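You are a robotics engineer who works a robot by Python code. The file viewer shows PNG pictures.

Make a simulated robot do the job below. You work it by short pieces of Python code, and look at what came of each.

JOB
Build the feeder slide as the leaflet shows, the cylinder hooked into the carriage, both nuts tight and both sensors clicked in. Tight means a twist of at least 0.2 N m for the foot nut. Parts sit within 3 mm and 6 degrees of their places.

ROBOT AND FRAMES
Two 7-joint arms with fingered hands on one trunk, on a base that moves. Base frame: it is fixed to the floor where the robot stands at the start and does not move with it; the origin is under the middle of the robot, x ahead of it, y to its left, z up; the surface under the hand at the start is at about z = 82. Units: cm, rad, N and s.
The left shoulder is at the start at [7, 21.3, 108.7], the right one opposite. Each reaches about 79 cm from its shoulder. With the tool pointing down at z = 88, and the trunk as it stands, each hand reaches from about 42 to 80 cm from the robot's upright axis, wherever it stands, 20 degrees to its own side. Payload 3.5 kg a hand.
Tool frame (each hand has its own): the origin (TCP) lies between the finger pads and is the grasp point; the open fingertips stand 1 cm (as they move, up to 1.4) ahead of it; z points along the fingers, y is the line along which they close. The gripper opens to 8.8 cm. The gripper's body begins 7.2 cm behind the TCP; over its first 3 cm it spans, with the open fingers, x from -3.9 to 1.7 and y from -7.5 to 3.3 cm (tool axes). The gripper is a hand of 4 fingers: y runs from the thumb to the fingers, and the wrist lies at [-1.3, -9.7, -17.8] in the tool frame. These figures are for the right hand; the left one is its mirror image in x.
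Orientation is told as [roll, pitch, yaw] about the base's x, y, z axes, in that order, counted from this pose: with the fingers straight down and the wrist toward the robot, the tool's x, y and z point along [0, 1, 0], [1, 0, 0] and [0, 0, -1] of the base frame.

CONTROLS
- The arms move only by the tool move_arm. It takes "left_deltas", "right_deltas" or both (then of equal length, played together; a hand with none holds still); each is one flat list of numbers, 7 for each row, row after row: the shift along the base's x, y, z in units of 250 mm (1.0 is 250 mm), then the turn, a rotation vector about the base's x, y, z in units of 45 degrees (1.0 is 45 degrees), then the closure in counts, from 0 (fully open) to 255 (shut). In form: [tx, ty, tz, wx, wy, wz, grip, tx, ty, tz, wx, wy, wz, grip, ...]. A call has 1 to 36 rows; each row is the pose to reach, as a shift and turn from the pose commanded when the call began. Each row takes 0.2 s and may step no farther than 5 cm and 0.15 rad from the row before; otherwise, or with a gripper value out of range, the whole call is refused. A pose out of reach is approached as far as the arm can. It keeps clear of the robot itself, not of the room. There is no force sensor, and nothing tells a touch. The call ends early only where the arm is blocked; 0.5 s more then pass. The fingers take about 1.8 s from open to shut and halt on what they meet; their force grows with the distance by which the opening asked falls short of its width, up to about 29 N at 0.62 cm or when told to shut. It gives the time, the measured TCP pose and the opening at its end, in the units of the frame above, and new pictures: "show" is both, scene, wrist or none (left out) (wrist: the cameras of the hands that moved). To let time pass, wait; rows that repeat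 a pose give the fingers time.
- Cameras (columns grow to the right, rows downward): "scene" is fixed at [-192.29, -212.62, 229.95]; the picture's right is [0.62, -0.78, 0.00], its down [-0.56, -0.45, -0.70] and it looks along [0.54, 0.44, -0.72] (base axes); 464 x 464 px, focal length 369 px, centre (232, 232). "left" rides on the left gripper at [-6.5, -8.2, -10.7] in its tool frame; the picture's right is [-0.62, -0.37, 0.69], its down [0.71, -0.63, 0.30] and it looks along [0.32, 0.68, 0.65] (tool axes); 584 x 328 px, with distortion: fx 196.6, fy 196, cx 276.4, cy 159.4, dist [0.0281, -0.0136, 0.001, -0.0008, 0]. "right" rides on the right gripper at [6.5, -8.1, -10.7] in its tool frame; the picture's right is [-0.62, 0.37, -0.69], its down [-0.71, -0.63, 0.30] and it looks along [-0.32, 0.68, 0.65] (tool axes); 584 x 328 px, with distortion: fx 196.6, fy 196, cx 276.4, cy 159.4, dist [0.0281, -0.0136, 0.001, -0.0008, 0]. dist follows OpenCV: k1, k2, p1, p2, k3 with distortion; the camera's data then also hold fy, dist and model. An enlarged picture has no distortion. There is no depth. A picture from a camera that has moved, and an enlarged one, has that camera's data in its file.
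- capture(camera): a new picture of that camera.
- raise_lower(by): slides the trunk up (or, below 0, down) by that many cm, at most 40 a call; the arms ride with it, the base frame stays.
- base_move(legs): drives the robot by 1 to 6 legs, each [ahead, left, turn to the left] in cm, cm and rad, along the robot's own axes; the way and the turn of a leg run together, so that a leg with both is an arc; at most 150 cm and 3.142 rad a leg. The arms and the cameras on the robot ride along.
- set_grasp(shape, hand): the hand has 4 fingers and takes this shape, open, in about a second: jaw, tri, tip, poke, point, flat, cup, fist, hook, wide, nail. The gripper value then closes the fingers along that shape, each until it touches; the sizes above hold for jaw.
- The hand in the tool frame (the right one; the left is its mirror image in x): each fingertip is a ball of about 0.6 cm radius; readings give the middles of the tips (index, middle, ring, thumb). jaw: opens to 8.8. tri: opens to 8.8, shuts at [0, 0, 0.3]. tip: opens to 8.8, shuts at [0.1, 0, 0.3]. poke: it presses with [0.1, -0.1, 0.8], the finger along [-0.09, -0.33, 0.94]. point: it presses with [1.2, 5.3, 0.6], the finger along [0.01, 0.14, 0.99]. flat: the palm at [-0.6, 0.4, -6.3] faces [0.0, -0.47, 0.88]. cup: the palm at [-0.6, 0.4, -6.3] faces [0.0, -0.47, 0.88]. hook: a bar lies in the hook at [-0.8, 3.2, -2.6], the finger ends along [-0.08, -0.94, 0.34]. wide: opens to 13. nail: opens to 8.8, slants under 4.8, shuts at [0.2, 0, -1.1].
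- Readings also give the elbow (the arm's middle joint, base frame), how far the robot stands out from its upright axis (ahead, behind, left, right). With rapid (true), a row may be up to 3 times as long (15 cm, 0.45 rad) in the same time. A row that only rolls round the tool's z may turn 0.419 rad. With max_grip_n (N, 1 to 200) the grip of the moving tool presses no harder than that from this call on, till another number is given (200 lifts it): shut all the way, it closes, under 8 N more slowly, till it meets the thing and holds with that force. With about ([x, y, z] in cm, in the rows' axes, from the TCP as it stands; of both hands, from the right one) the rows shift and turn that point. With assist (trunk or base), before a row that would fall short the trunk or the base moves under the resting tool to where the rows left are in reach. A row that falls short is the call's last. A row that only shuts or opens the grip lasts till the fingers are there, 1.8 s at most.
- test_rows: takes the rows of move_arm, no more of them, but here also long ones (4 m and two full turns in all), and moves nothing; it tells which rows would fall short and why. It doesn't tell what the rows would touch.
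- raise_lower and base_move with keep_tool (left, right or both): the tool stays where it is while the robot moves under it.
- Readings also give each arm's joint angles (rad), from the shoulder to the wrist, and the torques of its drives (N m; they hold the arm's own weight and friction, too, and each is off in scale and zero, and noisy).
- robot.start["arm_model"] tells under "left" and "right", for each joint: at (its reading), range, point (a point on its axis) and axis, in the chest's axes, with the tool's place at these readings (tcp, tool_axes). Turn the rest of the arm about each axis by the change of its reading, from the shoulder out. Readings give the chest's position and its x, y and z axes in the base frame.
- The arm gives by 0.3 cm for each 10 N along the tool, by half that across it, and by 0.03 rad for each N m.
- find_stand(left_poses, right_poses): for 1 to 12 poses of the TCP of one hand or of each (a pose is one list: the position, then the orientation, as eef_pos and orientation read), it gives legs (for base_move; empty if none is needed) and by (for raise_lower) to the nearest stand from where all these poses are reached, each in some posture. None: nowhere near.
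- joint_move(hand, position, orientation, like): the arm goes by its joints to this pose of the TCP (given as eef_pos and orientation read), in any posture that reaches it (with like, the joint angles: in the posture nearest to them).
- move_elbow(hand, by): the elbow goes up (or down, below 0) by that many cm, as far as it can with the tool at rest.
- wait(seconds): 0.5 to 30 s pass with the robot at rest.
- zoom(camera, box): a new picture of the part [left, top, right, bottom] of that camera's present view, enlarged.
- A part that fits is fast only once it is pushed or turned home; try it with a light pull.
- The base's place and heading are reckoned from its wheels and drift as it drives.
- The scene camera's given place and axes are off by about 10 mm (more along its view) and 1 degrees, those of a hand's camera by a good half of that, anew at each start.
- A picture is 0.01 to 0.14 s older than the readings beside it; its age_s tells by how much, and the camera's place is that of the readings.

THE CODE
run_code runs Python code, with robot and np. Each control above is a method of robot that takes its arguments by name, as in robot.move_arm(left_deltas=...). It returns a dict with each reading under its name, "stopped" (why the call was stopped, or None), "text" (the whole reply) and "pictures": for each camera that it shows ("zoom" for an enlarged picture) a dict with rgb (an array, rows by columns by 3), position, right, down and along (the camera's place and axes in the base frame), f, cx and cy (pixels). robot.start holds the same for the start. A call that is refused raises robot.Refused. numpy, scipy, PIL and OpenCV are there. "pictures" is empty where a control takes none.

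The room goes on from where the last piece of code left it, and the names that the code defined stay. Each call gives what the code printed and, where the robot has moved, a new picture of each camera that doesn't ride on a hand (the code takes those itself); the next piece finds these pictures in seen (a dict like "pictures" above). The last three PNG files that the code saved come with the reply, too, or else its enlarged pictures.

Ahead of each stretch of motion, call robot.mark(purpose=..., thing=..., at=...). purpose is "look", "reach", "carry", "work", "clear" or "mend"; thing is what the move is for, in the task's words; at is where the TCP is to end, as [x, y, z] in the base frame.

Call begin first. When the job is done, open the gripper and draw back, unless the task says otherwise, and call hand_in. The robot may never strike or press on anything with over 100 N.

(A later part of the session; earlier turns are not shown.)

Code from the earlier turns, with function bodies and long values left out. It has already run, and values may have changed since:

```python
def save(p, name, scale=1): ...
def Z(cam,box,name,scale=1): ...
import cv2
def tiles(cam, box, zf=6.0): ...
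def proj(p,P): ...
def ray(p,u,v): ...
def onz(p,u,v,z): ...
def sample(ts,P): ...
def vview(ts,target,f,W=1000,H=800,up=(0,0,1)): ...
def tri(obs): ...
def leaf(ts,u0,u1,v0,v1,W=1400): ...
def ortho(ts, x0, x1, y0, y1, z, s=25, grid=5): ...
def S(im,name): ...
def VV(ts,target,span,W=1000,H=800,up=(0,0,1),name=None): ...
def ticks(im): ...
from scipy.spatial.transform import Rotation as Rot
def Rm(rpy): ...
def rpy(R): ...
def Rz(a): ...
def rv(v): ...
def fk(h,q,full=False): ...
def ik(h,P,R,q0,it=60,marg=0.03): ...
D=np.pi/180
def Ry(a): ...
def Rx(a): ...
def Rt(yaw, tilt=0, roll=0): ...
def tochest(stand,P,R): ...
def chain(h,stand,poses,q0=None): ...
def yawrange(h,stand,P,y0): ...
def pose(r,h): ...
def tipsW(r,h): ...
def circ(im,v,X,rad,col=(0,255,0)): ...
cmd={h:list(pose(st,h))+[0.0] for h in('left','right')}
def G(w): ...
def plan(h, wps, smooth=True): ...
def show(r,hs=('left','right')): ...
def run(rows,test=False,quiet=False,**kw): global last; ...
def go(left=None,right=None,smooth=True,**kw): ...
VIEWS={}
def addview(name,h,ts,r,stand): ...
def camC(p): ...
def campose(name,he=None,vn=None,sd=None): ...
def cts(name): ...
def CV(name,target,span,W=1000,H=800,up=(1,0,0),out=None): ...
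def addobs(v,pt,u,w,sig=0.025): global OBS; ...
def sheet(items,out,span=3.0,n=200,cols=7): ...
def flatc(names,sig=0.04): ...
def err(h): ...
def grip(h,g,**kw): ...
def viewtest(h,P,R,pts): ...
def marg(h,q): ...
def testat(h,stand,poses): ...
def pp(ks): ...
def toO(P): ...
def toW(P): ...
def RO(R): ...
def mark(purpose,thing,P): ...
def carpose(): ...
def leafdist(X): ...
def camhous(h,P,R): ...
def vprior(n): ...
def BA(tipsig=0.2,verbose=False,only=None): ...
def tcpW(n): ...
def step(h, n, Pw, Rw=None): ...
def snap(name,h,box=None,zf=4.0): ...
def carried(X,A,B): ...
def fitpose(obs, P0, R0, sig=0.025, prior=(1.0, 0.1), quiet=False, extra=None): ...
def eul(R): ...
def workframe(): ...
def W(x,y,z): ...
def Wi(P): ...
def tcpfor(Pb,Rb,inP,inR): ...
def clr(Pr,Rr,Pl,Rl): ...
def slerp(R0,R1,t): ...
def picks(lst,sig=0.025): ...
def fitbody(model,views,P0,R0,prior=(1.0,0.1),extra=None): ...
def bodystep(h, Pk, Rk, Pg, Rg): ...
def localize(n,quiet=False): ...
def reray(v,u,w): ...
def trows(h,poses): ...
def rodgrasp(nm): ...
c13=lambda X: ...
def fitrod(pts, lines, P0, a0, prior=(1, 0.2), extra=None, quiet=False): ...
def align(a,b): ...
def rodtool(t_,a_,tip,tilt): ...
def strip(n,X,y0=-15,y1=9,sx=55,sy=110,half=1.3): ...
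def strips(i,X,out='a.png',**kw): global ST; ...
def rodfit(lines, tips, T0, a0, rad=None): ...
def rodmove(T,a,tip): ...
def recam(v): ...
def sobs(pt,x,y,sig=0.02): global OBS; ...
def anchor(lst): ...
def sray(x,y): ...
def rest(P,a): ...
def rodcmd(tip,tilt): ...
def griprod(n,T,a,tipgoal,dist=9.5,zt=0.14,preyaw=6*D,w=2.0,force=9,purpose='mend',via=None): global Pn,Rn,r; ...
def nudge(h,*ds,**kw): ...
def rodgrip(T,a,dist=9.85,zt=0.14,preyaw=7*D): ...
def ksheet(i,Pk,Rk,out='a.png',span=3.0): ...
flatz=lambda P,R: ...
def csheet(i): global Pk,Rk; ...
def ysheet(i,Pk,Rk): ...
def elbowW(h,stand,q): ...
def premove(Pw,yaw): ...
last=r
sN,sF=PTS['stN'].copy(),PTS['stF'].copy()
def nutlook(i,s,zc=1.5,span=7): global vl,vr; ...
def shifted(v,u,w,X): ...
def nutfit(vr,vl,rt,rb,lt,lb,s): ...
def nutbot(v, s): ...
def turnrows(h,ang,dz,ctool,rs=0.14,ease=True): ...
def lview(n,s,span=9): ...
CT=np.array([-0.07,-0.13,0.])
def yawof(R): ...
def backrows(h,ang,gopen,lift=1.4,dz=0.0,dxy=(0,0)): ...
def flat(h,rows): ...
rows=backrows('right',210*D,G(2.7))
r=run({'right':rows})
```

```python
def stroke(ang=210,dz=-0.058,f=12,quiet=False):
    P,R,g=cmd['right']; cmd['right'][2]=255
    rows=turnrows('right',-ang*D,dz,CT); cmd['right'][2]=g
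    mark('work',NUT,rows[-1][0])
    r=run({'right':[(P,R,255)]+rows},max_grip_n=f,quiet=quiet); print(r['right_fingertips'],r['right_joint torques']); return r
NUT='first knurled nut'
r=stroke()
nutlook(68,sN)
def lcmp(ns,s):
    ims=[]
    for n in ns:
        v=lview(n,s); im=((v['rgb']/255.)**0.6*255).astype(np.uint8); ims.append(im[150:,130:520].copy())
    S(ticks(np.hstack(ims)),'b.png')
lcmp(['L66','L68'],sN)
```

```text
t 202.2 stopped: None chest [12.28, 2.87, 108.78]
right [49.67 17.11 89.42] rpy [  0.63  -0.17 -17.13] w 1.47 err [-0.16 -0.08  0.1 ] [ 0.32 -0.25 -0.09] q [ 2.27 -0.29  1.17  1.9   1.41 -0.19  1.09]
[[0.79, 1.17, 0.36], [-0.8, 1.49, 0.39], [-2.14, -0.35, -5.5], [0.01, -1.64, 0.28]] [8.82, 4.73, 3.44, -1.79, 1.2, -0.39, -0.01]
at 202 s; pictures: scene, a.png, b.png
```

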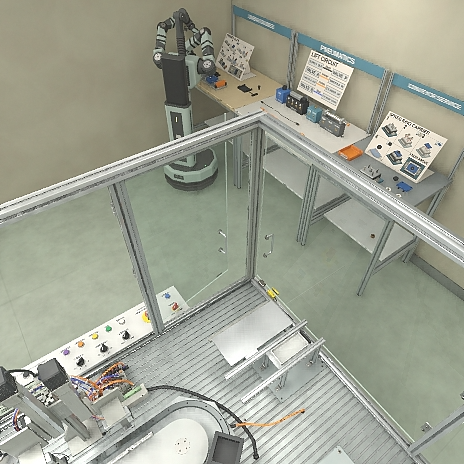

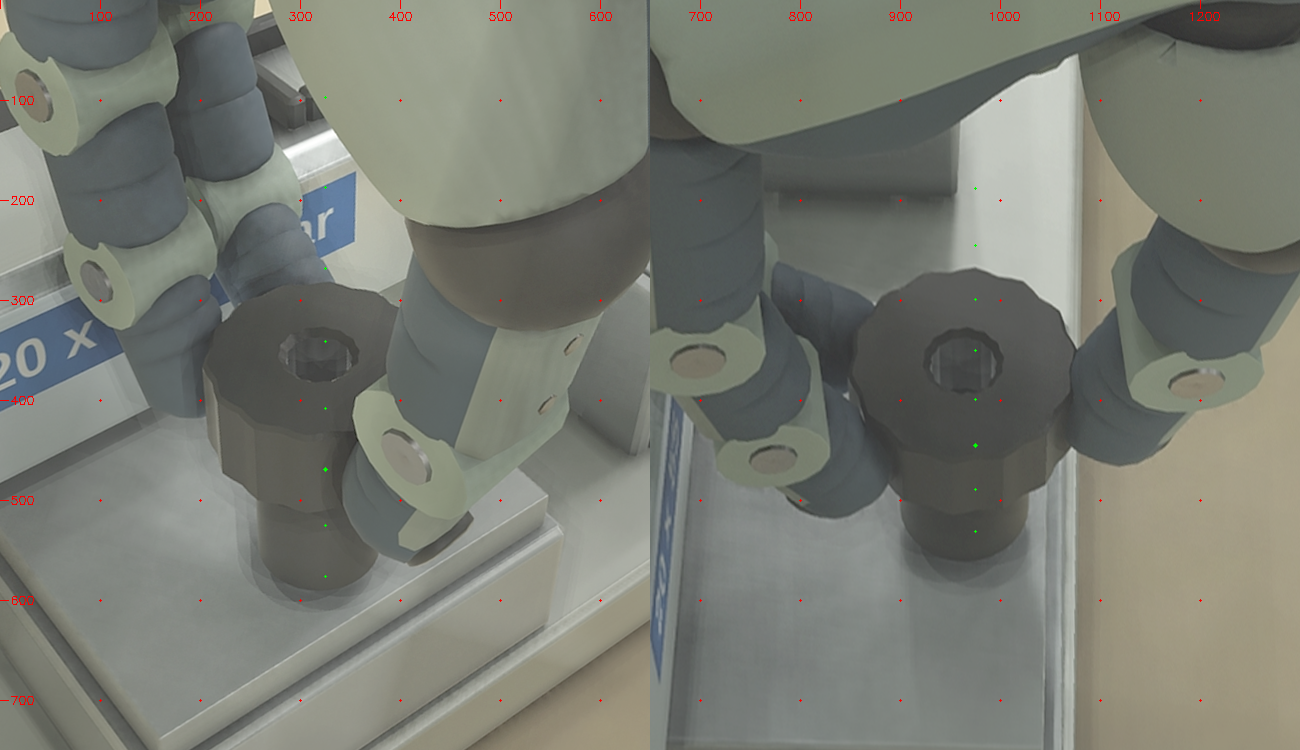

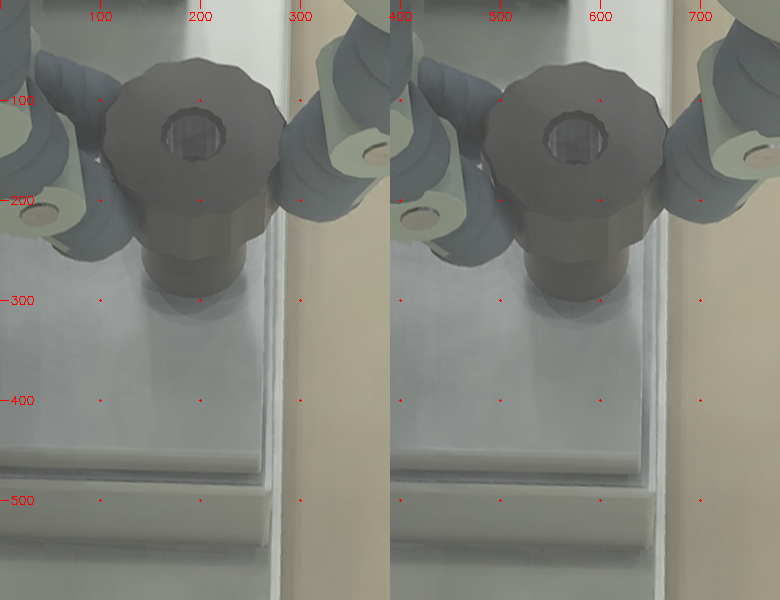

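```python
def back(ang=210,dz=0,dxy=(0,0),quiet=True):
    rows=backrows('right',ang*D,G(2.7),dz=dz,dxy=dxy); mark('reach',NUT,rows[-1][0]); return run({'right':rows},quiet=quiet)
def edgey(g,x0,x1,y0,y1,sign):
    p=g[y0:y1,x0:x1].mean(1); d=sign*np.gradient(cv2.GaussianBlur(p[:,None],(1,0),0,sigmaY=1.2)[:,0]); i=int(np.argmax(d[2:-2]))+2
    return y0+i+0.5*(d[i-1]-d[i+1])/(d[i-1]-2*d[i]+d[i+1])
def nuth(n,s):
    v=lview(n,s); g=v['rgb'].astype(float).mean(2)
    ye=edgey(g,200,360,612,640,-1); yb=edgey(g,308,332,425,480,1)
    return round(ye,1),round(yb,1),round(yb-ye,1)
for n in('L66','L67','L68'): print(n,nuth(n,sN))
for i in(69,70):
    back(); stroke(); nutlook(i,sN); print(nuth('L%d'%i,sN))
lcmp(['L68','L69','L70'],sN)
```

```text
L66 (np.float64(619.3), np.float64(447.3), np.float64(-172.0))
L67 (np.float64(617.9), np.float64(463.1), np.float64(-154.8))
L68 (np.float64(621.3), np.float64(451.3), np.float64(-170.0))
t 213.7 stopped: None chest [12.47, 2.75, 108.71]
right [49.87 17.11 89.64] rpy [  0.4  -0.4 -17.3] w 1.4 err [ 0.04 -0.08  0.38] [ 0.03 -0.41 -0.27] q [ 2.27 -0.3   1.16  1.89  1.41 -0.19  1.09]
[[0.65, 1.02, 0.36], [-0.71, 1.2, 0.37], [-2.08, -0.38, -5.53], [0.08, -1.75, 0.22]] [8.42, 3.97, 4.58, -1.69, 0.55, -0.52, -0.04]
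(np.float64(620.0), np.float64(451.3), np.float64(-168.7))
t 225.4 stopped: None chest [12.52, 2.73, 108.82]
right [49.75 17.23 89.37] rpy [  0.69  -0.17 -17.3 ] w 1.62 err [-0.08  0.04  0.17] [ 0.37 -0.27 -0.27] q [ 2.27 -0.3   1.16  1.9   1.4  -0.19  1.1 ]
[[0.66, 1.11, 0.46], [-0.77, 1.35, 0.24], [-2.02, -0.33, -5.55], [-0.05, -1.87, 0.16]] [9.85, 5.01, 3.7, -2.09, 1.44, -0.3, -0.04]
(np.float64(621.2), np.float64(454.7), np.float64(-166.5))
at 225 s; pictures: scene, a.png, b.png
```

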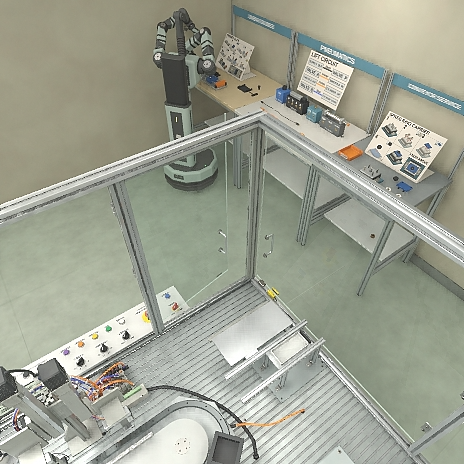

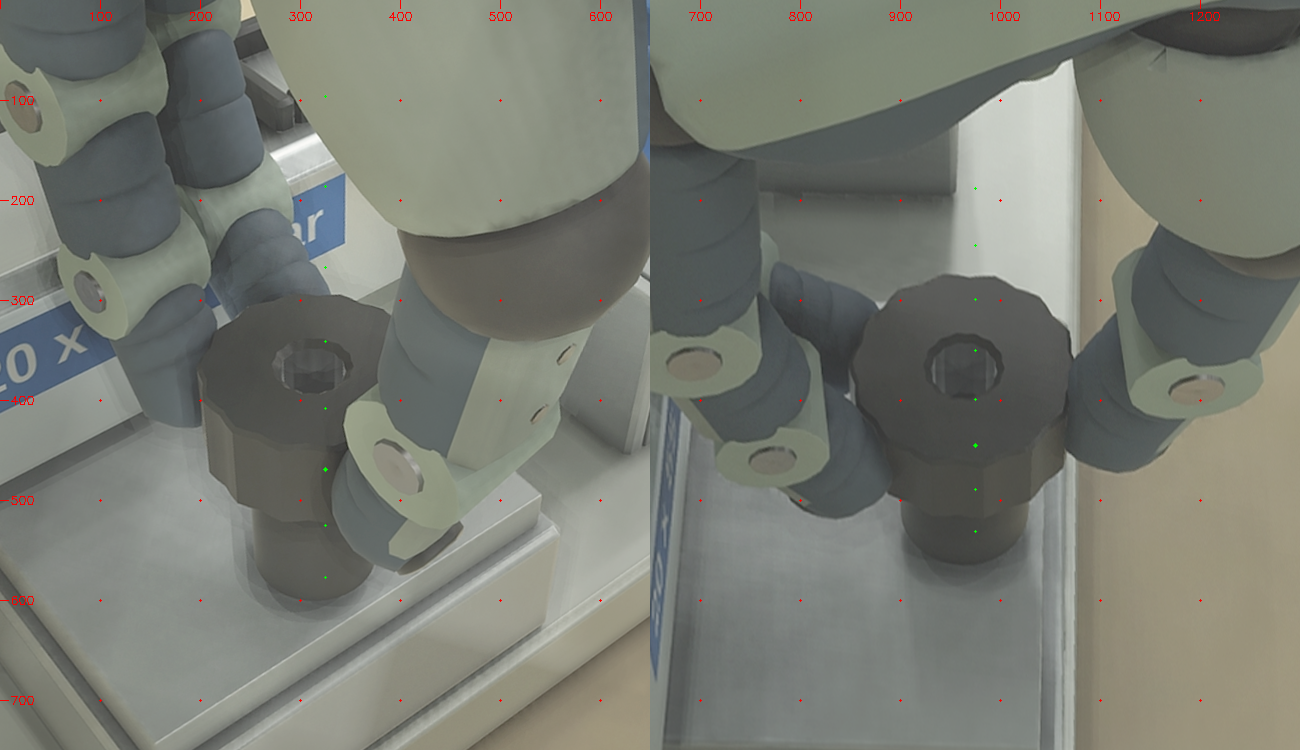

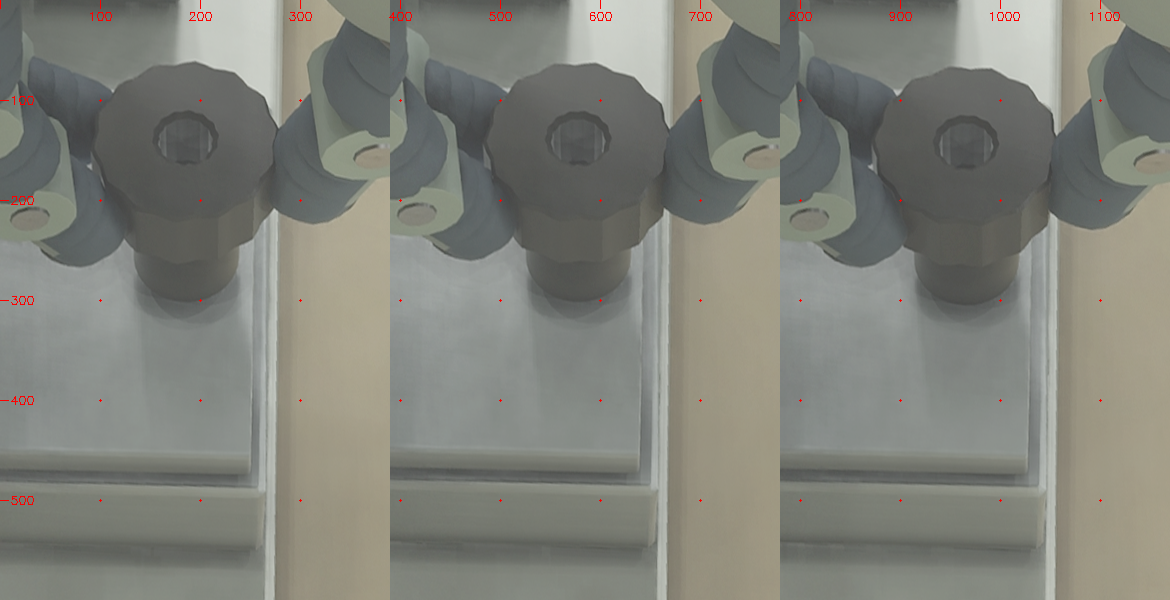

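```python
back(); stroke(); nutlook(71,sN); print(nuth('L71',sN))
```

```text
t 237.1 stopped: None chest [12.32, 2.76, 108.65]
right [49.61 17.05 89.26] rpy [  0.34  -0.11 -17.25] w 1.55 err [-0.22 -0.14  0.12] [ 0.06 -0.12 -0.21] q [ 2.28 -0.3   1.16  1.9   1.39 -0.2   1.1 ]
[[0.84, 1.2, 0.28], [-0.67, 1.31, 0.26], [-2.07, -0.38, -5.54], [0.05, -1.64, 0.36]] [9.52, 5.44, 3.99, -1.49, 0.89, -0.2, 0.03]
(np.float64(620.7), np.float64(455.9), np.float64(-164.9))
at 237 s; pictures: scene, a.png
```

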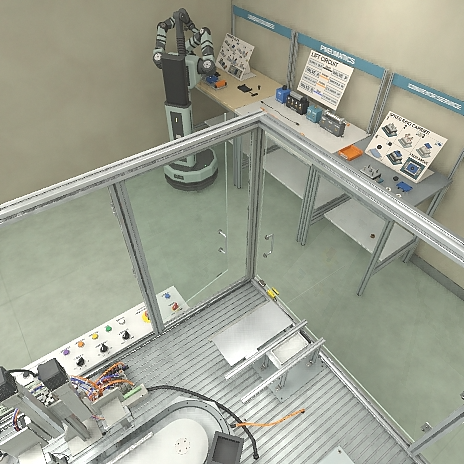

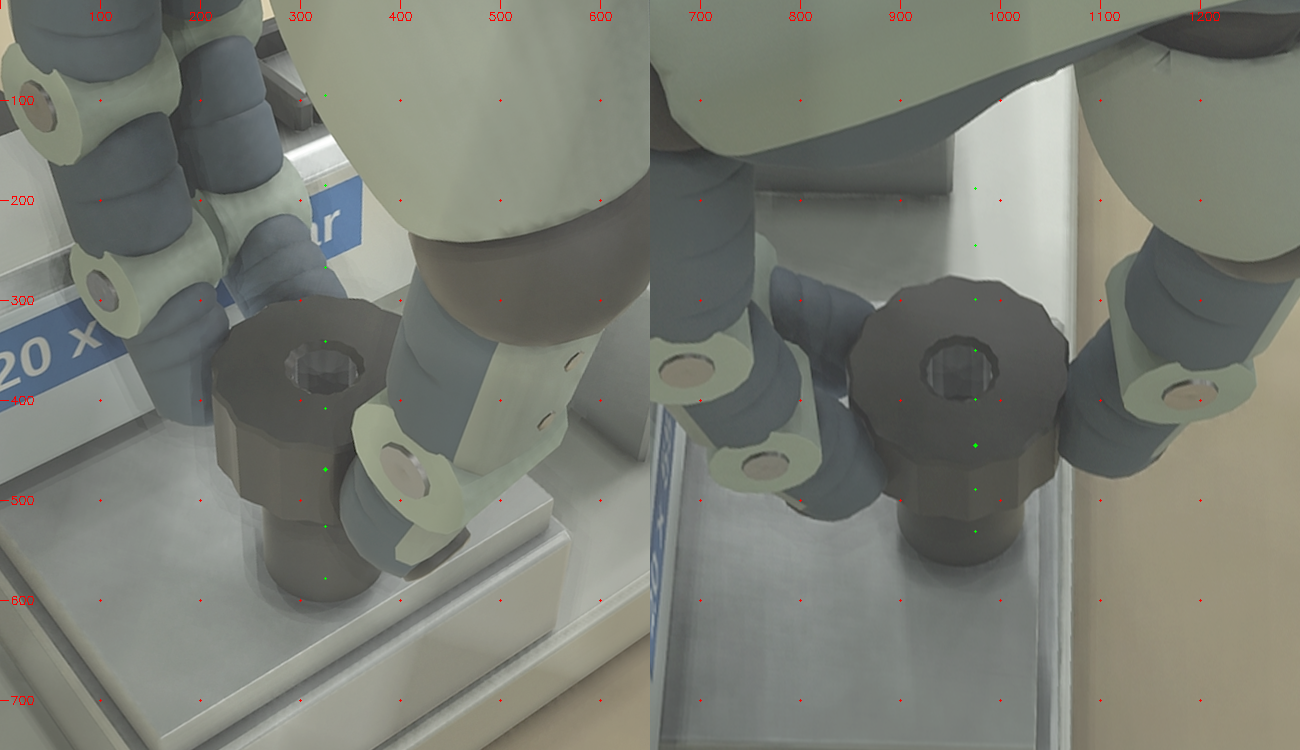

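```python
back(); stroke(); nutlook(72,sN); print(nuth('L72',sN))
```

```text
t 248.8 stopped: None chest [12.39, 2.75, 108.77]
right [49.63 17.36 89.23] rpy [  0.86  -0.46 -17.02] w 1.43 err [-0.2   0.17  0.14] [ 0.45 -0.59  0.02] q [ 2.27 -0.3   1.16  1.9   1.4  -0.18  1.1 ]
[[0.75, 1.08, 0.29], [-0.76, 1.45, 0.22], [-2.15, -0.43, -5.47], [-0.02, -1.65, 0.3]] [9.65, 6.37, 3.07, -2.62, 1.44, 0.11, 0.01]
(np.float64(618.7), np.float64(456.1), np.float64(-162.6))
at 249 s; pictures: scene, a.png
```

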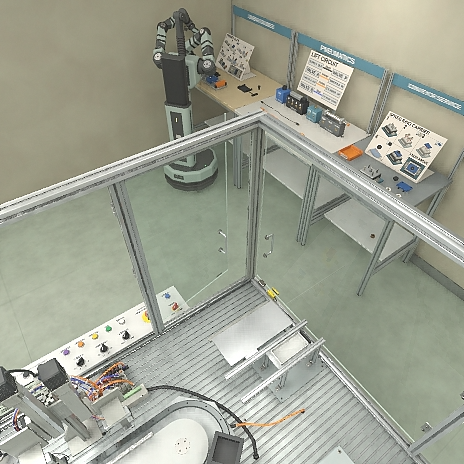

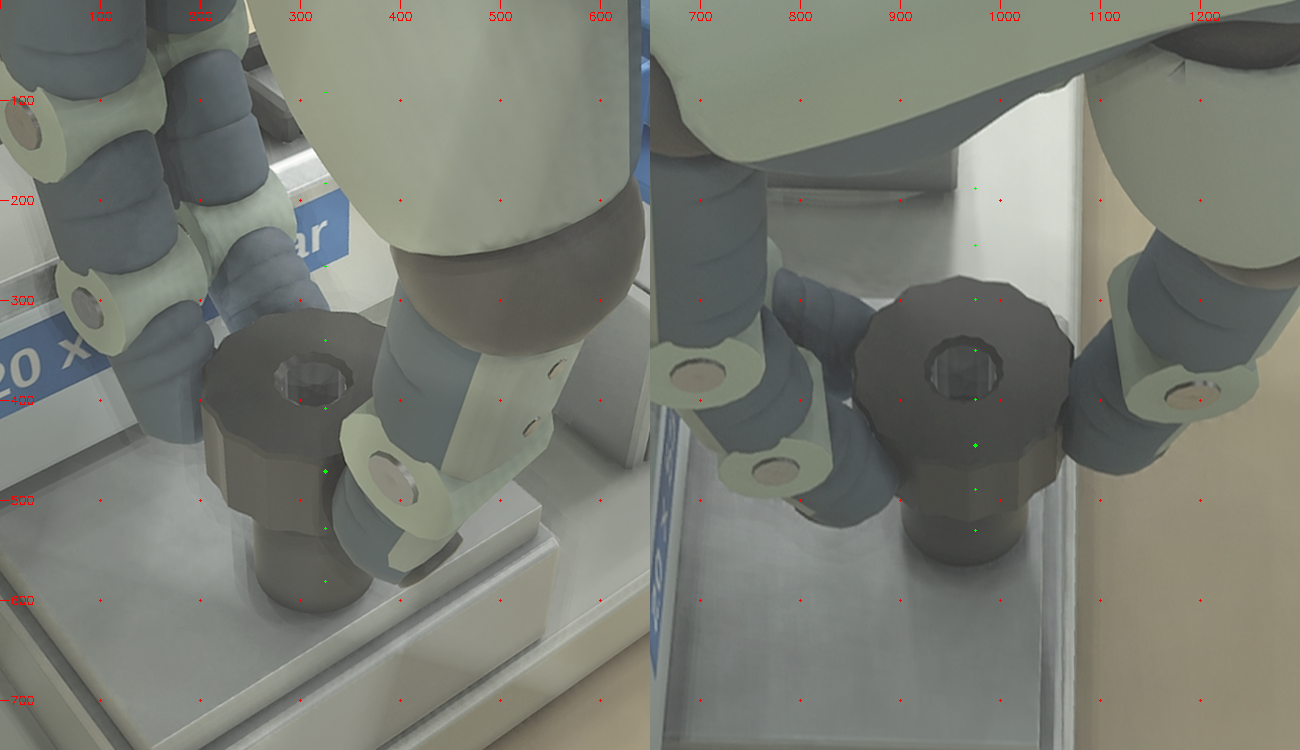

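```python
def knurl(n,ztool=-0.1):
    # top face of the nut seen from the right camera, rectified in the tool frame
    V=VIEWS[n]; P,R=tcpW(n); c=P+R@np.array([CT[0],CT[1],ztool])
    v=CV(n,c,5.0,500,500,up=(0,0,1)); u=np.linspace(-1.7,1.7,340); X,Y=np.meshgrid(u,u)
    pts=c+X[...,None]*R[:,0]+Y[...,None]*R[:,1]
    d=pts-np.array(v['position']); z=d@np.array(v['along']); mx=v['cx']+v['f']*(d@np.array(v['right']))/z; my=v['cy']+v['f']*(d@np.array(v['down']))/z
    im=cv2.remap(v['rgb'],mx.astype(np.float32),my.astype(np.float32),cv2.INTER_CUBIC)
    return np.clip((im/255.)**0.7*330-30,0,255).astype(np.uint8)
def part(ang,i,f=20,close=False):
    P,R,g=cmd['right']; cmd['right'][2]=255
    rows=turnrows('right',-ang*D,-0.1*ang/360,CT); cmd['right'][2]=g
    mark('work',NUT,rows[-1][0])
    r=run({'right':([(P,R,255)] if close else [])+rows},max_grip_n=f); print(r['right_fingertips'],r['right_joint torques'])
    snap('R%d'%i,'right',[130,80,400,328],6); return r
back(); snap('R73','right',[130,80,400,328],6)
part(100,74,f=18,close=True)
S(ticks(np.hstack([knurl(n) for n in('R72','R73','R74')])),'a.png')
```

```text
t 257.2 stopped: None chest [12.47, 2.88, 108.85]
right [49.51 17.16 89.08] rpy [ 0.69 -0.06 92.93] w 1.6 err [-0.1  -0.12  0.02] [ 0.01  0.43 -0.03] q [ 2.32  0.3   0.73  2.11  0.14 -0.09 -1.07]
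[[0.82, 1.3, 0.25], [-0.81, 1.3, 0.3], [-2.19, -0.3, -5.54], [-0.04, -1.71, 0.21]] [12.06, 1.53, 4.91, -2.6, -0.4, -0.02, 0.01]
at 257 s; pictures: scene, a.png
```

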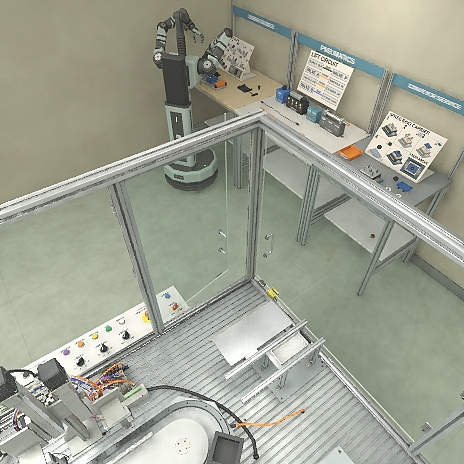

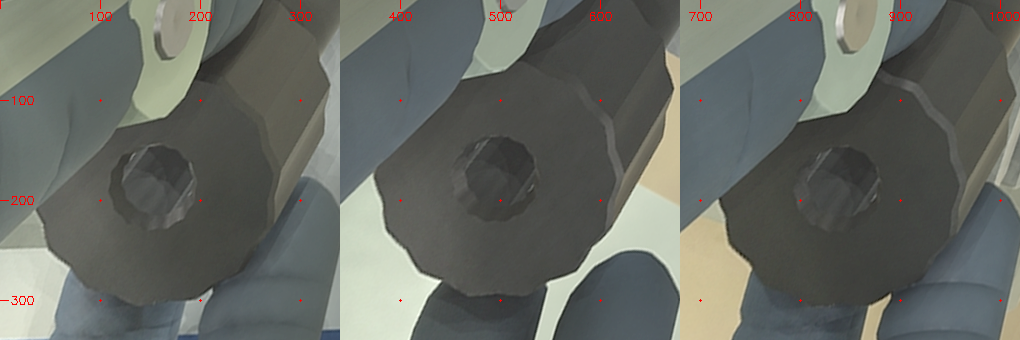

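```python
part(55,75,f=18)
S(ticks(np.hstack([knurl(n) for n in('R73','R74','R75')])),'a.png')
```

```text
t 259.5 stopped: None chest [12.31, 2.82, 108.77]
right [49.74 17.24 89.08] rpy [ 0.74 -0.06 38.27] w 1.64 err [-0.01 -0.05  0.04] [0.41 0.27 0.31] q [ 2.49 -0.05  0.87  2.25  0.64  0.27  0.25]
[[0.82, 1.3, 0.25], [-0.81, 1.3, 0.3], [-2.19, -0.3, -5.54], [-0.04, -1.71, 0.21]] [10.19, 3.81, 2.92, -3.45, 1.0, 0.48, 0.02]
at 259 s; pictures: scene, a.png
```

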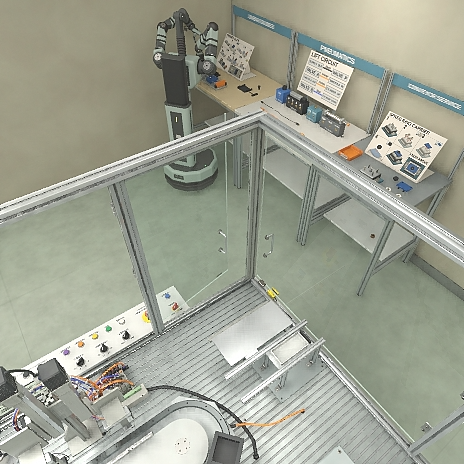

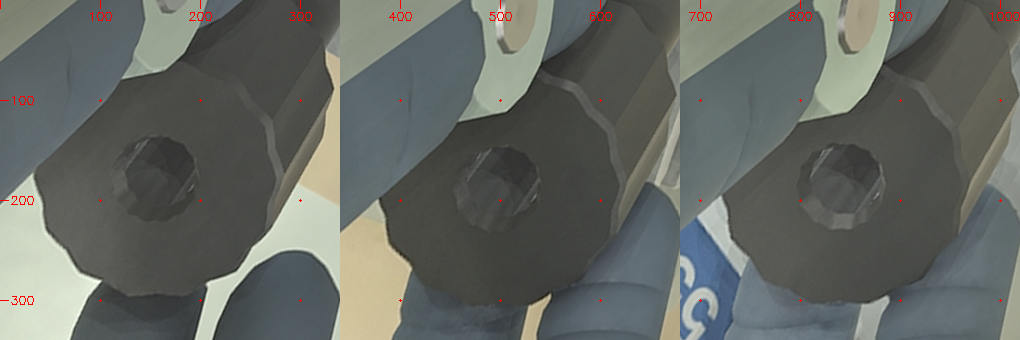

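```python
part(55,76,f=18)
nutlook(76,sN); print(nuth('L76',sN))
S(ticks(np.hstack([knurl(n) for n in('R74','R75','R76')])),'b.png')
```

```text
t 262.1 stopped: None chest [12.31, 2.76, 108.88]
right [49.73 17.15 89.18] rpy [  0.06  -0.23 -17.25] w 1.55 err [-0.1  -0.04  0.15] [-0.25 -0.14 -0.21] q [ 2.26 -0.3   1.16  1.89  1.41 -0.18  1.09]
[[0.82, 1.3, 0.25], [-0.64, 1.25, 0.26], [-2.19, -0.3, -5.54], [-0.13, -1.79, 0.2]] [9.7, 5.45, 3.93, -2.06, 1.31, -0.3, 0.01]
(np.float64(620.2), np.float64(459.5), np.float64(-160.7))
at 262 s; pictures: scene, a.png, b.png
```

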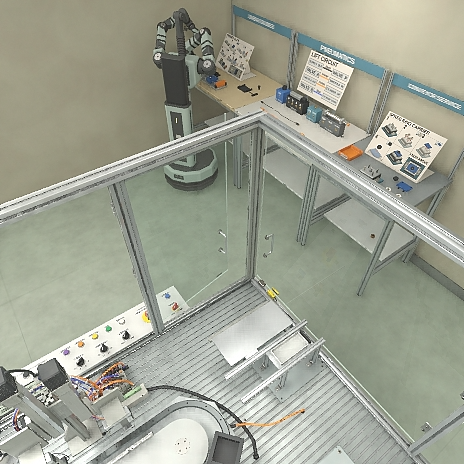

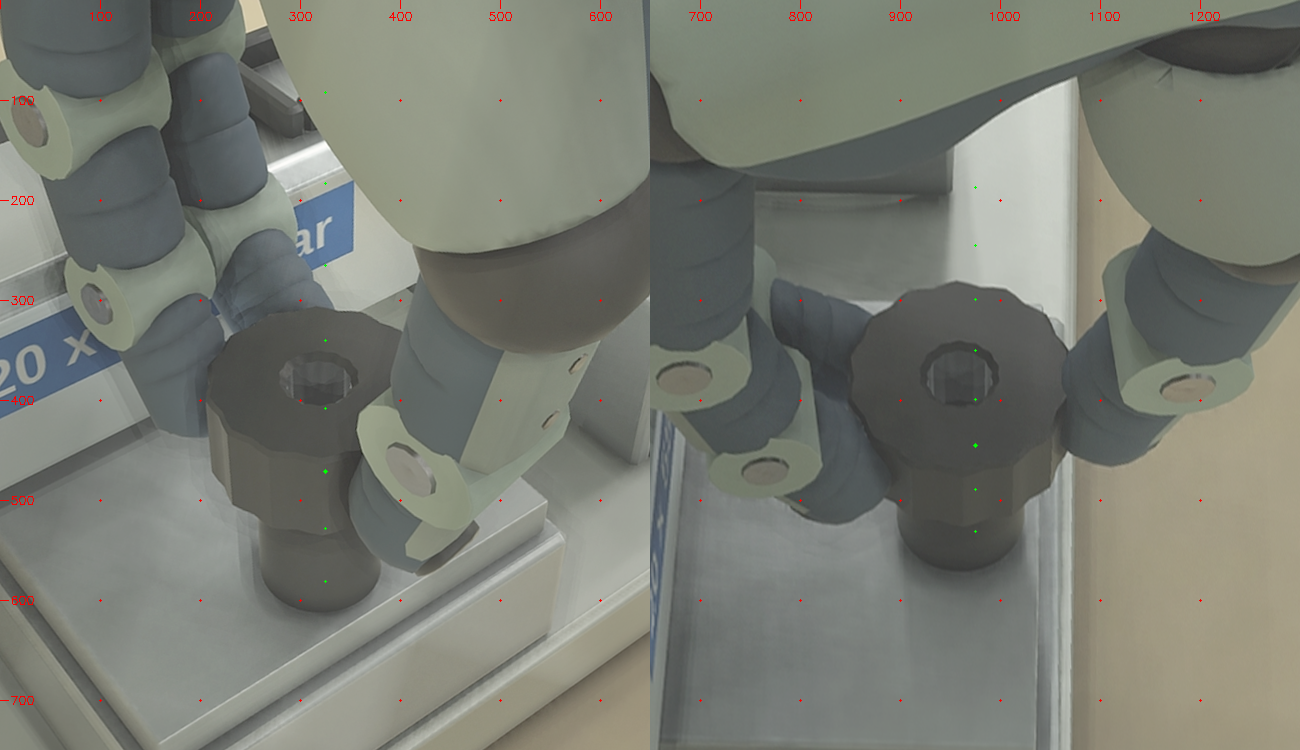

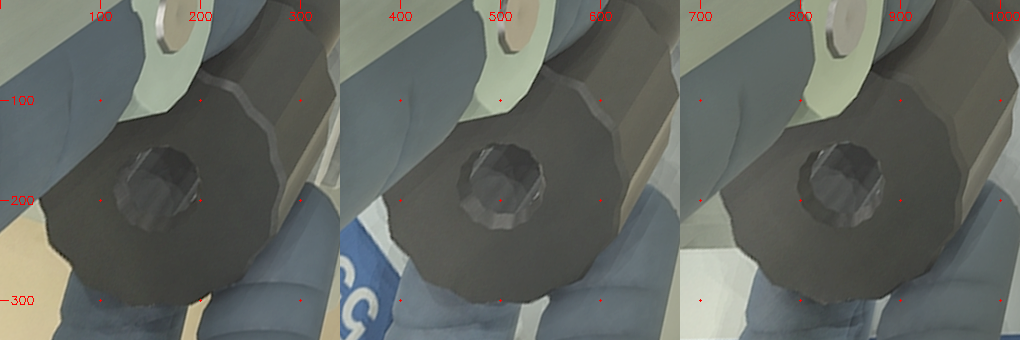

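```python
back(); snap('R77','right',[130,80,400,328],6); ns=['R77']
for k,i in enumerate((78,79,80)):
    r=part(70,i,f=18,close=(k==0)); ns.append('R%d'%i)
    if abs(r['right_joint torques'][6])>0.14: break
S(ticks(np.hstack([knurl(n) for n in ns])),'b.png')
nutlook(81,sN); print(nuth('L81',sN))
```

```text
t 269.6 stopped: None chest [12.28, 2.6, 108.73]
right [49.19 16.87 89.06] rpy [  0.57  -0.23 123.19] w 1.41 err [-0.37 -0.36  0.05] [0.   0.38 0.22] q [ 2.26  0.25  0.68  1.9   0.   -0.52 -1.51]
[[0.71, 0.99, 0.33], [-0.72, 1.5, 0.36], [-2.24, -0.38, -5.52], [-0.27, -1.59, 0.21]] [13.34, 2.01, 6.11, -6.09, -1.02, 1.24, 0.03]
t 272.3 stopped: None chest [12.38, 2.97, 108.82]
right [49.31 17.87 89.4 ] rpy [ 0.92 -0.92 53.17] w 0.41 err [-0.4   0.57  0.41] [ 1.11 -0.01  0.21] q [ 2.44  0.08  0.83  2.25  0.47  0.3  -0.15]
[[0.78, 0.52, 0.34], [-0.77, 1.03, 0.45], [-2.24, -0.38, -5.52], [0.91, 0.17, -0.16]] [9.78, 2.81, -1.93, 0.4, 3.54, -1.02, -0.33]
(np.float64(627.5), np.float64(467.1), np.float64(-160.5))
at 272 s; pictures: scene, b.png, a.png
```

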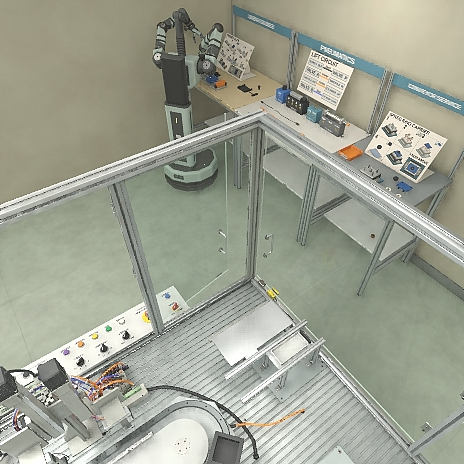

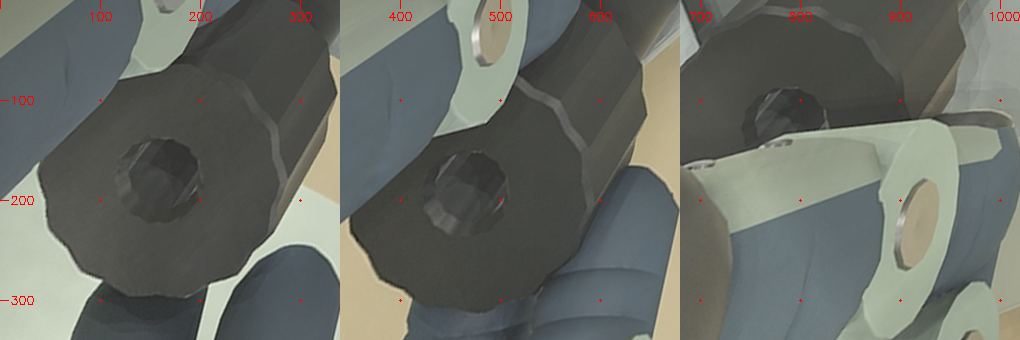

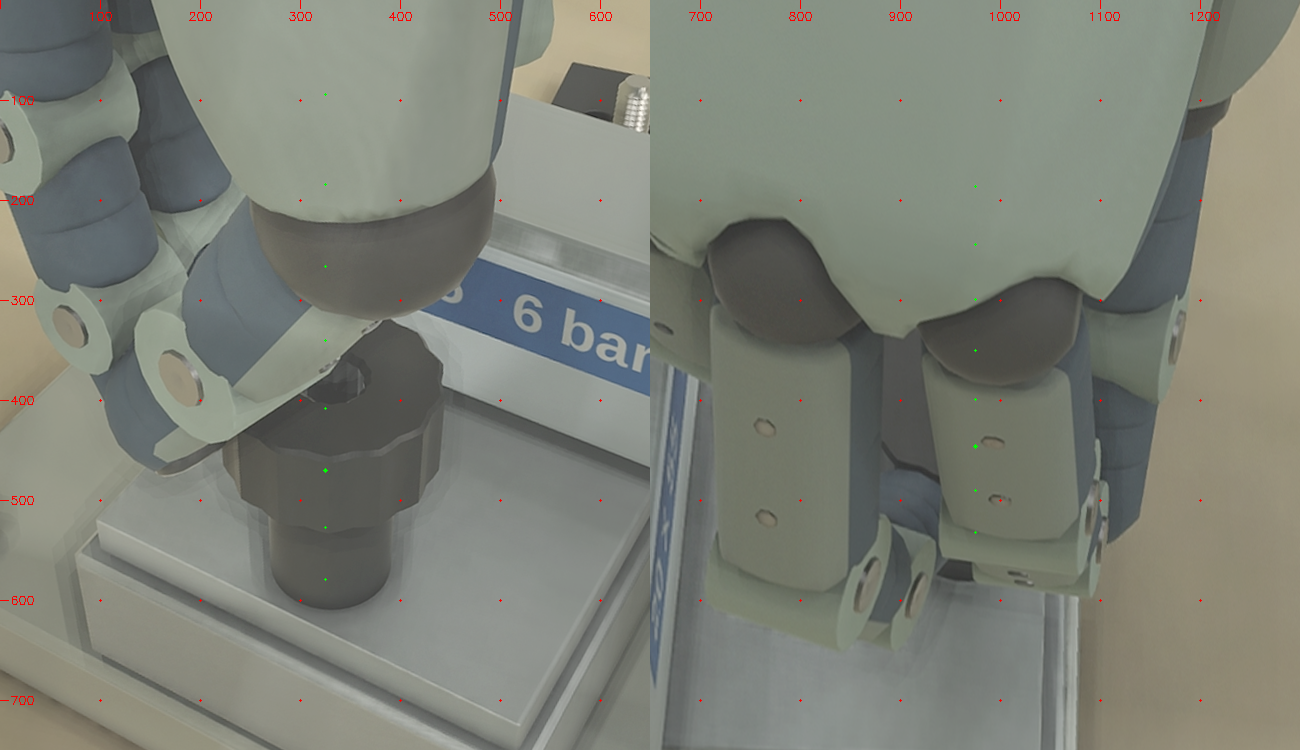

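```python
TQ=[]
def logtq(tag):
    r=last; TQ.append((tag,np.array(r['right_joint angles']),np.array(r['right_joint torques']),np.array(r['right_eef_pos'])-cmd['right'][0]))
logtq('slip53')
mark('mend',NUT,cmd['right'][0])
r=grip('right',G(2.9)); print(r['right_joint torques']); logtq('open53')
nutlook(82,sN)
S(ticks(np.hstack([knurl(n) for n in ('R78','R79','R82')])),'b.png')
am=robot.start['arm_model']['right']; print(am)
```

```text
t 273.8 stopped: None chest [12.33, 2.74, 108.7]
right [49.62 17.13 89.09] rpy [ 0.46 -0.23 53.  ] w 3.01 err [-0.09 -0.17  0.1 ] [0.29 0.04 0.04] q [ 2.44  0.09  0.82  2.25  0.48  0.3  -0.16]
[[0.61, 1.98, 0.35], [-0.69, 2.03, 0.32], [-2.15, -0.59, -4.68], [-0.05, -2.23, 0.2]]
[9.44, 2.13, 4.02, -2.99, -0.2, 0.29, 0.01]
{'at': [2.96497, -0.21974, -0.78191, 1.77919, -0.8512, -0.59795, 0.08535], 'range': [[-1.15192, 2.96706], [-0.40143, 2.56563], [-2.56563, 2.56563], [0.03491, 2.51327], [-1.46608, 1.46608], [-2.00713, 2.00713], [-3.00197, 3.00197]], 'point': [[6.73, -14.51, 0.04], [6.73, -21.26, 0.04], [8.22, -19.33, 8.55], [13.81, -16.81, 28.48], [29.68, -32.51, 27.43], [36.53, -32.17, 25.13], [39.85, -32.17, 20.75]], 'axis': [[0.0, -1.0, 0.0003], [0.9849, 0.0, -0.1732], [0.169, 0.2182, 0.9611], [0.6671, 0.6925, -0.2746], [-0.3154, -0.0713, -0.9463], [0.0678, -0.9963, 0.0525], [0.6048, -0.0008, -0.7964]], 'slides': [False, False, False, False, False, False, False], 'tcp': [46.28, -30.92, 7.38], 'tool_axes': [[0.0001, 1.0, -0.0009], [1.0, -0.0001, 0.0037], [0.0037, -0.0009, -1.0]]}
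at 274 s; pictures: scene, a.png, b.png
```

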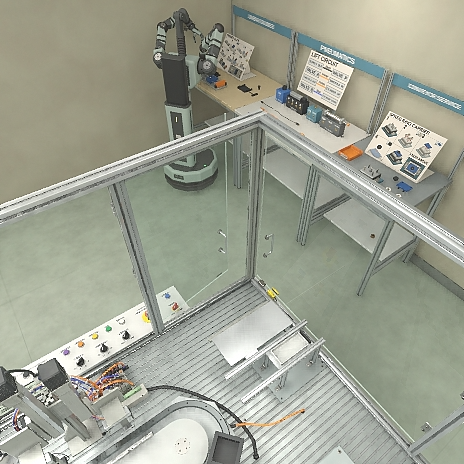

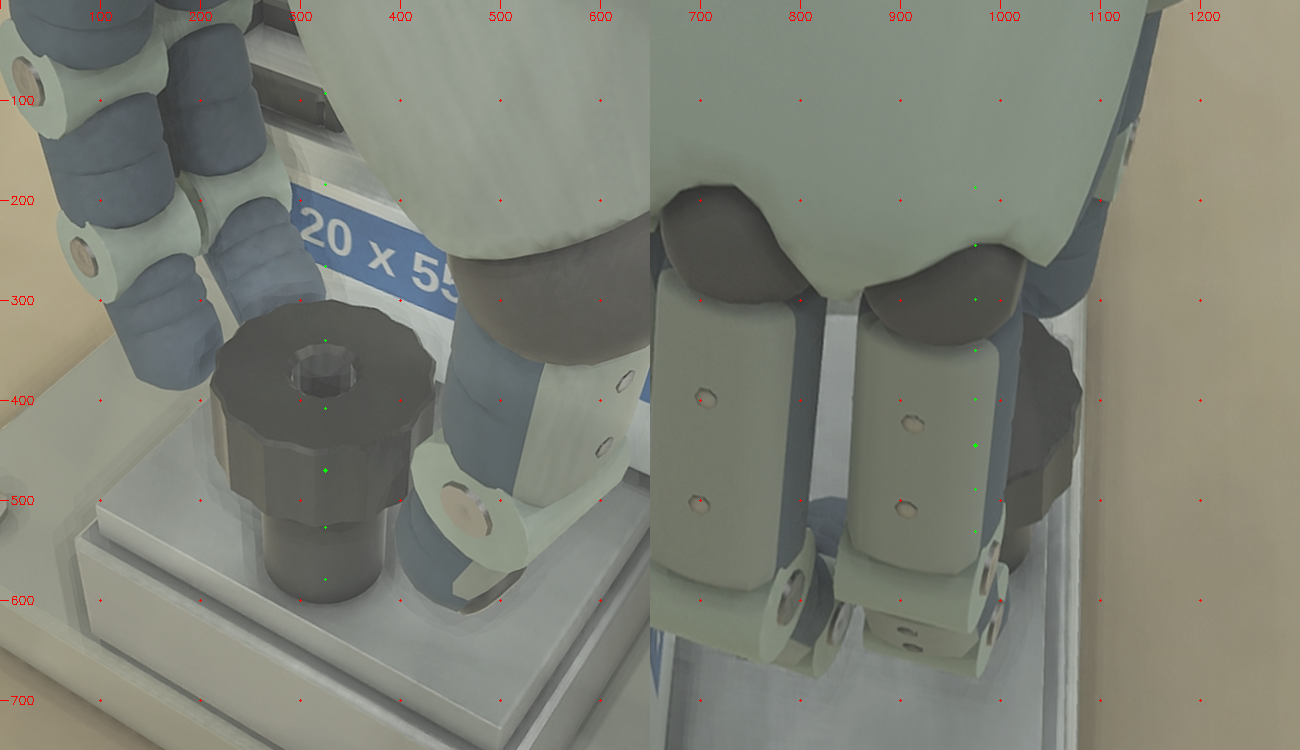

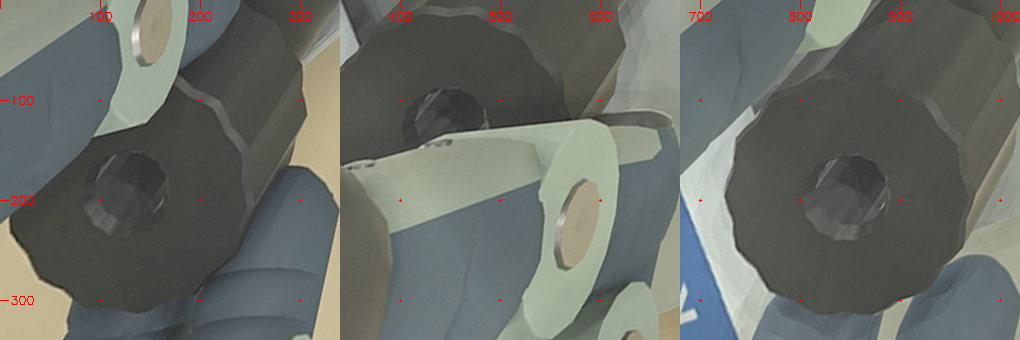

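```python
def fk(h,q,r=None):
    am=robot.start['arm_model'][h]; pts=np.array(am['point'],float); ax=np.array(am['axis'],float); T=np.array(am['tcp'],float); A=np.array(am['tool_axes'],float).T
    for i in range(7):
        Rk=rv(ax[i]/np.linalg.norm(ax[i])*(q[i]-am['at'][i])); o=pts[i].copy()
        pts[i+1:]=o+(pts[i+1:]-o)@Rk.T; ax[i+1:]=ax[i+1:]@Rk.T; T=o+Rk@(T-o); A=Rk@A
    return pts,ax,T,A
def wrench(q,dtau,c=(-0.07,-0.13,0.4),h='right',sig=(0.8,0.6,0.5,0.4,0.12,0.12,0.03),pr=True):
    # wrench that the hand puts on the thing, tool axes, about point c (tool frame)
    pts,ax,T,A=fk(h,q); C=T+A@np.array(c)
    J=np.array([np.r_[A.T@np.cross(ax[i],C-pts[i])/100,A.T@ax[i]] for i in range(7)])
    sig=np.array(sig)+0.06*np.abs(dtau); M=np.vstack([J/sig[:,None],np.array([[0,0,0,1/0.08,0,0],[0,0,0,0,1/0.08,0]])]); b=np.r_[dtau/sig,0,0]
    x=np.linalg.lstsq(M,b,rcond=None)[0]; sd=np.sqrt(np.diag(np.linalg.inv(M.T@M)))
    if pr: print('F',x[:3].round(1),'Mz %.2f +- %.2f'%(x[5],sd[5]),'res',((M@x-b)[:7]*sig).round(2))
    return x
wrench(TQ[0][1],TQ[0][2]-TQ[1][2],c=(-0.6,-0.65,0.4))
q78=[2.26,0.25,0.68,1.9,0.,-0.52,-1.51]; t78=np.array([13.34,2.01,6.11,-6.09,-1.02,1.24,0.03])
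wrench(q78,t78-np.array([12.4,1.2,4.6,-3.3,-0.42,-0.05,0.02]),c=(-0.37,0,0.4))
# free strokes for comparison
b17=np.array([9.4,4.6,4.3,-2.6,0.5,0.3,0.05])
for t in([9.7,5.45,3.93,-2.06,1.31,-0.3,0.01],[9.65,6.37,3.07,-2.62,1.44,0.11,0.01],[9.52,5.44,3.99,-1.49,0.89,-0.2,0.03],[9.41,4.49,4.76,-3.1,0.41,0.53,0.17]):
    wrench([2.27,-0.3,1.16,1.9,1.4,-0.18,1.1],np.array(t)-b17)
wrench([2.49,-0.05,0.87,2.25,0.64,0.27,0.25],np.array([10.19,3.81,2.92,-3.45,1.0,0.48,0.02])-np.array([9.3,2.9,4.0,-2.9,-0.1,0.35,0.02]))
```

```text
F [-12.3 -10.8  -1.6] Mz 0.21 +- 0.09 res [-0.37  0.37  0.16 -0.43 -0.02 -0.11 -0.  ]
F [-5.7  2.7 -1.3] Mz 0.21 +- 0.06 res [ 0.43 -0.12 -0.37  0.17 -0.04  0.03  0.  ]
F [-3.8 -0.2 -3.1] Mz 0.08 +- 0.06 res [ 0.23 -0.37 -0.03  0.08  0.01  0.01  0.  ]
F [-2.2  2.6 -1.5] Mz 0.01 +- 0.06 res [ 0.36 -1.    0.03  0.27  0.04  0.04  0.  ]
F [-2.9 -0.3 -1. ] Mz 0.08 +- 0.06 res [-0.2  -0.7  -0.04 -0.48  0.03 -0.03 -0.  ]
F [ 1.4 -0.3 -0.7] Mz 0.09 +- 0.06 res [ 0.32  0.21 -0.12  0.01 -0.02 -0.01 -0.  ]
F [-3.5  0.5 -2.6] Mz 0.12 +- 0.06 res [ 0.28 -0.03 -0.2   0.05 -0.04  0.01  0.  ]
at 274 s; pictures: none, as the robot has not moved
```

```python
from scipy.optimize import minimize
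from scipy.ndimage import map_coordinates, gaussian_filter
def nutphase(n,c0=(160,185),show=None):
    im=knurl(n); g=gaussian_filter(im.astype(float).mean(2),1.0); gx=np.gradient(g,axis=1); gy=np.gradient(g,axis=0)
    k=np.arange(28); t=np.linspace(0.1,0.9,5)
    def outline(x):
        a=x[3]+k*np.pi/14; rr=np.where(k%2==0,1,0.955)*x[2]; V=np.c_[x[0]+rr*np.cos(a),x[1]+rr*np.sin(a)]; V2=np.roll(V,-1,0)
        p=V[:,None]*(1-t[None,:,None])+V2[:,None]*t[None,:,None]; e=V2-V; nn=np.c_[e[:,1],-e[:,0]]/np.linalg.norm(e,axis=1)[:,None]
        return p.reshape(-1,2),np.repeat(nn,len(t),0),V
    def sc(x):
        p,nn,_=outline(x); d=map_coordinates(gx,[p[:,1],p[:,0]],order=1)*nn[:,0]+map_coordinates(gy,[p[:,1],p[:,0]],order=1)*nn[:,1]
        return -np.mean(np.tanh(np.abs(d)/2.5))
    best=[]
    for dx in range(-14,15,2):
        for dy in range(-14,15,2):
            for r_ in(120,123,126):
                for ph in np.arange(0,25.7,3.2): x=[c0[0]+dx,c0[1]+dy,r_,ph*D]; best.append((sc(x),x))
    best.sort(key=lambda b:b[0]); res=[minimize(lambda y:sc(y*[1,1,1,D]),np.array(x)/[1,1,1,D],method='Nelder-Mead') for _,x in best[:6]]
    b=min(res,key=lambda r:r.fun); x=b.x*[1,1,1,D]; P,R=tcpW(n)
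    d=R@[np.cos(x[3]),np.sin(x[3]),0]; w=np.arctan2(d[1],d[0])/D%(360/14)
    print(n,'score %.2f centre (tool) %.2f %.2f r %.1f  phase tool %.1f world %.1f  yaw %.1f'%(-b.fun,CT[0]+(x[0]-169.5)/99.7,CT[1]+(x[1]-169.5)/99.7,x[2],b.x[3]%(360/14),w,yawof(R)/D))
    for v in outline(x)[2][::2]: cv2.circle(im,(int(round(v[0])),int(round(v[1]))),2,(255,0,0),-1)
    return im
ims=[nutphase('R76',(160,185)),nutphase('R77',(160,180)),nutphase('R78',(126,193)),nutphase('R79',(107,125)),nutphase('R82',(167,197))]
S(np.hstack(ims),'b.png')
```

```text
R76 score 0.66 centre (tool) -0.15 0.03 r 120.9  phase tool 21.4 world 0.1  yaw -17.2
R77 score 0.73 centre (tool) -0.17 -0.02 r 120.3  phase tool 0.6 world 25.1  yaw -167.2
R78 score 0.61 centre (tool) -0.52 0.10 r 122.3  phase tool 6.6 world 0.9  yaw 123.2
R79 score 0.44 centre (tool) -0.71 -0.55 r 118.4  phase tool 0.8 world 13.9  yaw 53.2
R82 score 0.83 centre (tool) -0.07 0.10 r 126.0  phase tool 0.9 world 13.6  yaw 53.1
at 274 s; pictures: b.png
```

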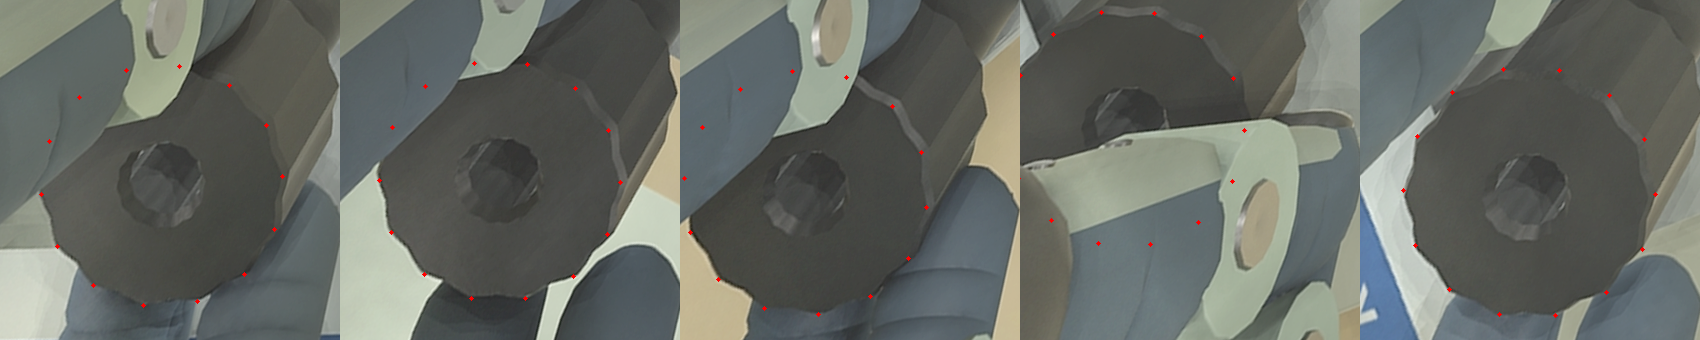

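```python
CT=np.array([0.03,-0.1,0.])
P,R,g=cmd['right']; P1=P+R@np.array([-0.07,0.03,0])
mark('work',NUT,P1)
cmd0=cmd['right']; cmd['right']=[P1,R,255]; rows=turnrows('right',-20*D,0,CT,rs=0.09); cmd['right']=cmd0
r=run({'right':[(P1,R,g),(P1,R,255)]+rows},max_grip_n=200); print(r['right_fingertips'],r['right_joint torques']); logtq('tw33')
snap('R83','right',[130,80,400,328],6)
wrench(TQ[-1][1],TQ[-1][2]-np.array([9.3,2.9,4.0,-2.9,-0.1,0.35,0.02]),c=(-0.1,-0.1,0.4))
S(nutphase('R83',(150,190)),'b.png')
```

```text
t 276.5 stopped: None chest [12.3, 2.71, 108.7]
right [49.73 16.98 89.  ] rpy [ 0.34  0.   32.95] w 1.14 err [-0.07 -0.27  0.01] [ 0.06  0.07 -0.02] q [ 2.5  -0.1   0.89  2.24  0.7   0.24  0.38]
[[1.35, 0.99, 0.37], [-0.74, 1.29, 0.26], [-2.13, -0.44, -5.51], [-0.33, -1.36, 0.17]] [10.87, 4.35, 3.53, -5.1, 0.52, 1.18, 0.2]
F [-0.4  4.  -2.8] Mz 0.17 +- 0.07 res [ 0.16 -0.32  0.06  0.1   0.02  0.02  0.  ]
R83 score 0.68 centre (tool) -0.06 0.19 r 122.4  phase tool 7.5 world 12.6  yaw 32.9
at 276 s; pictures: scene, b.png
```

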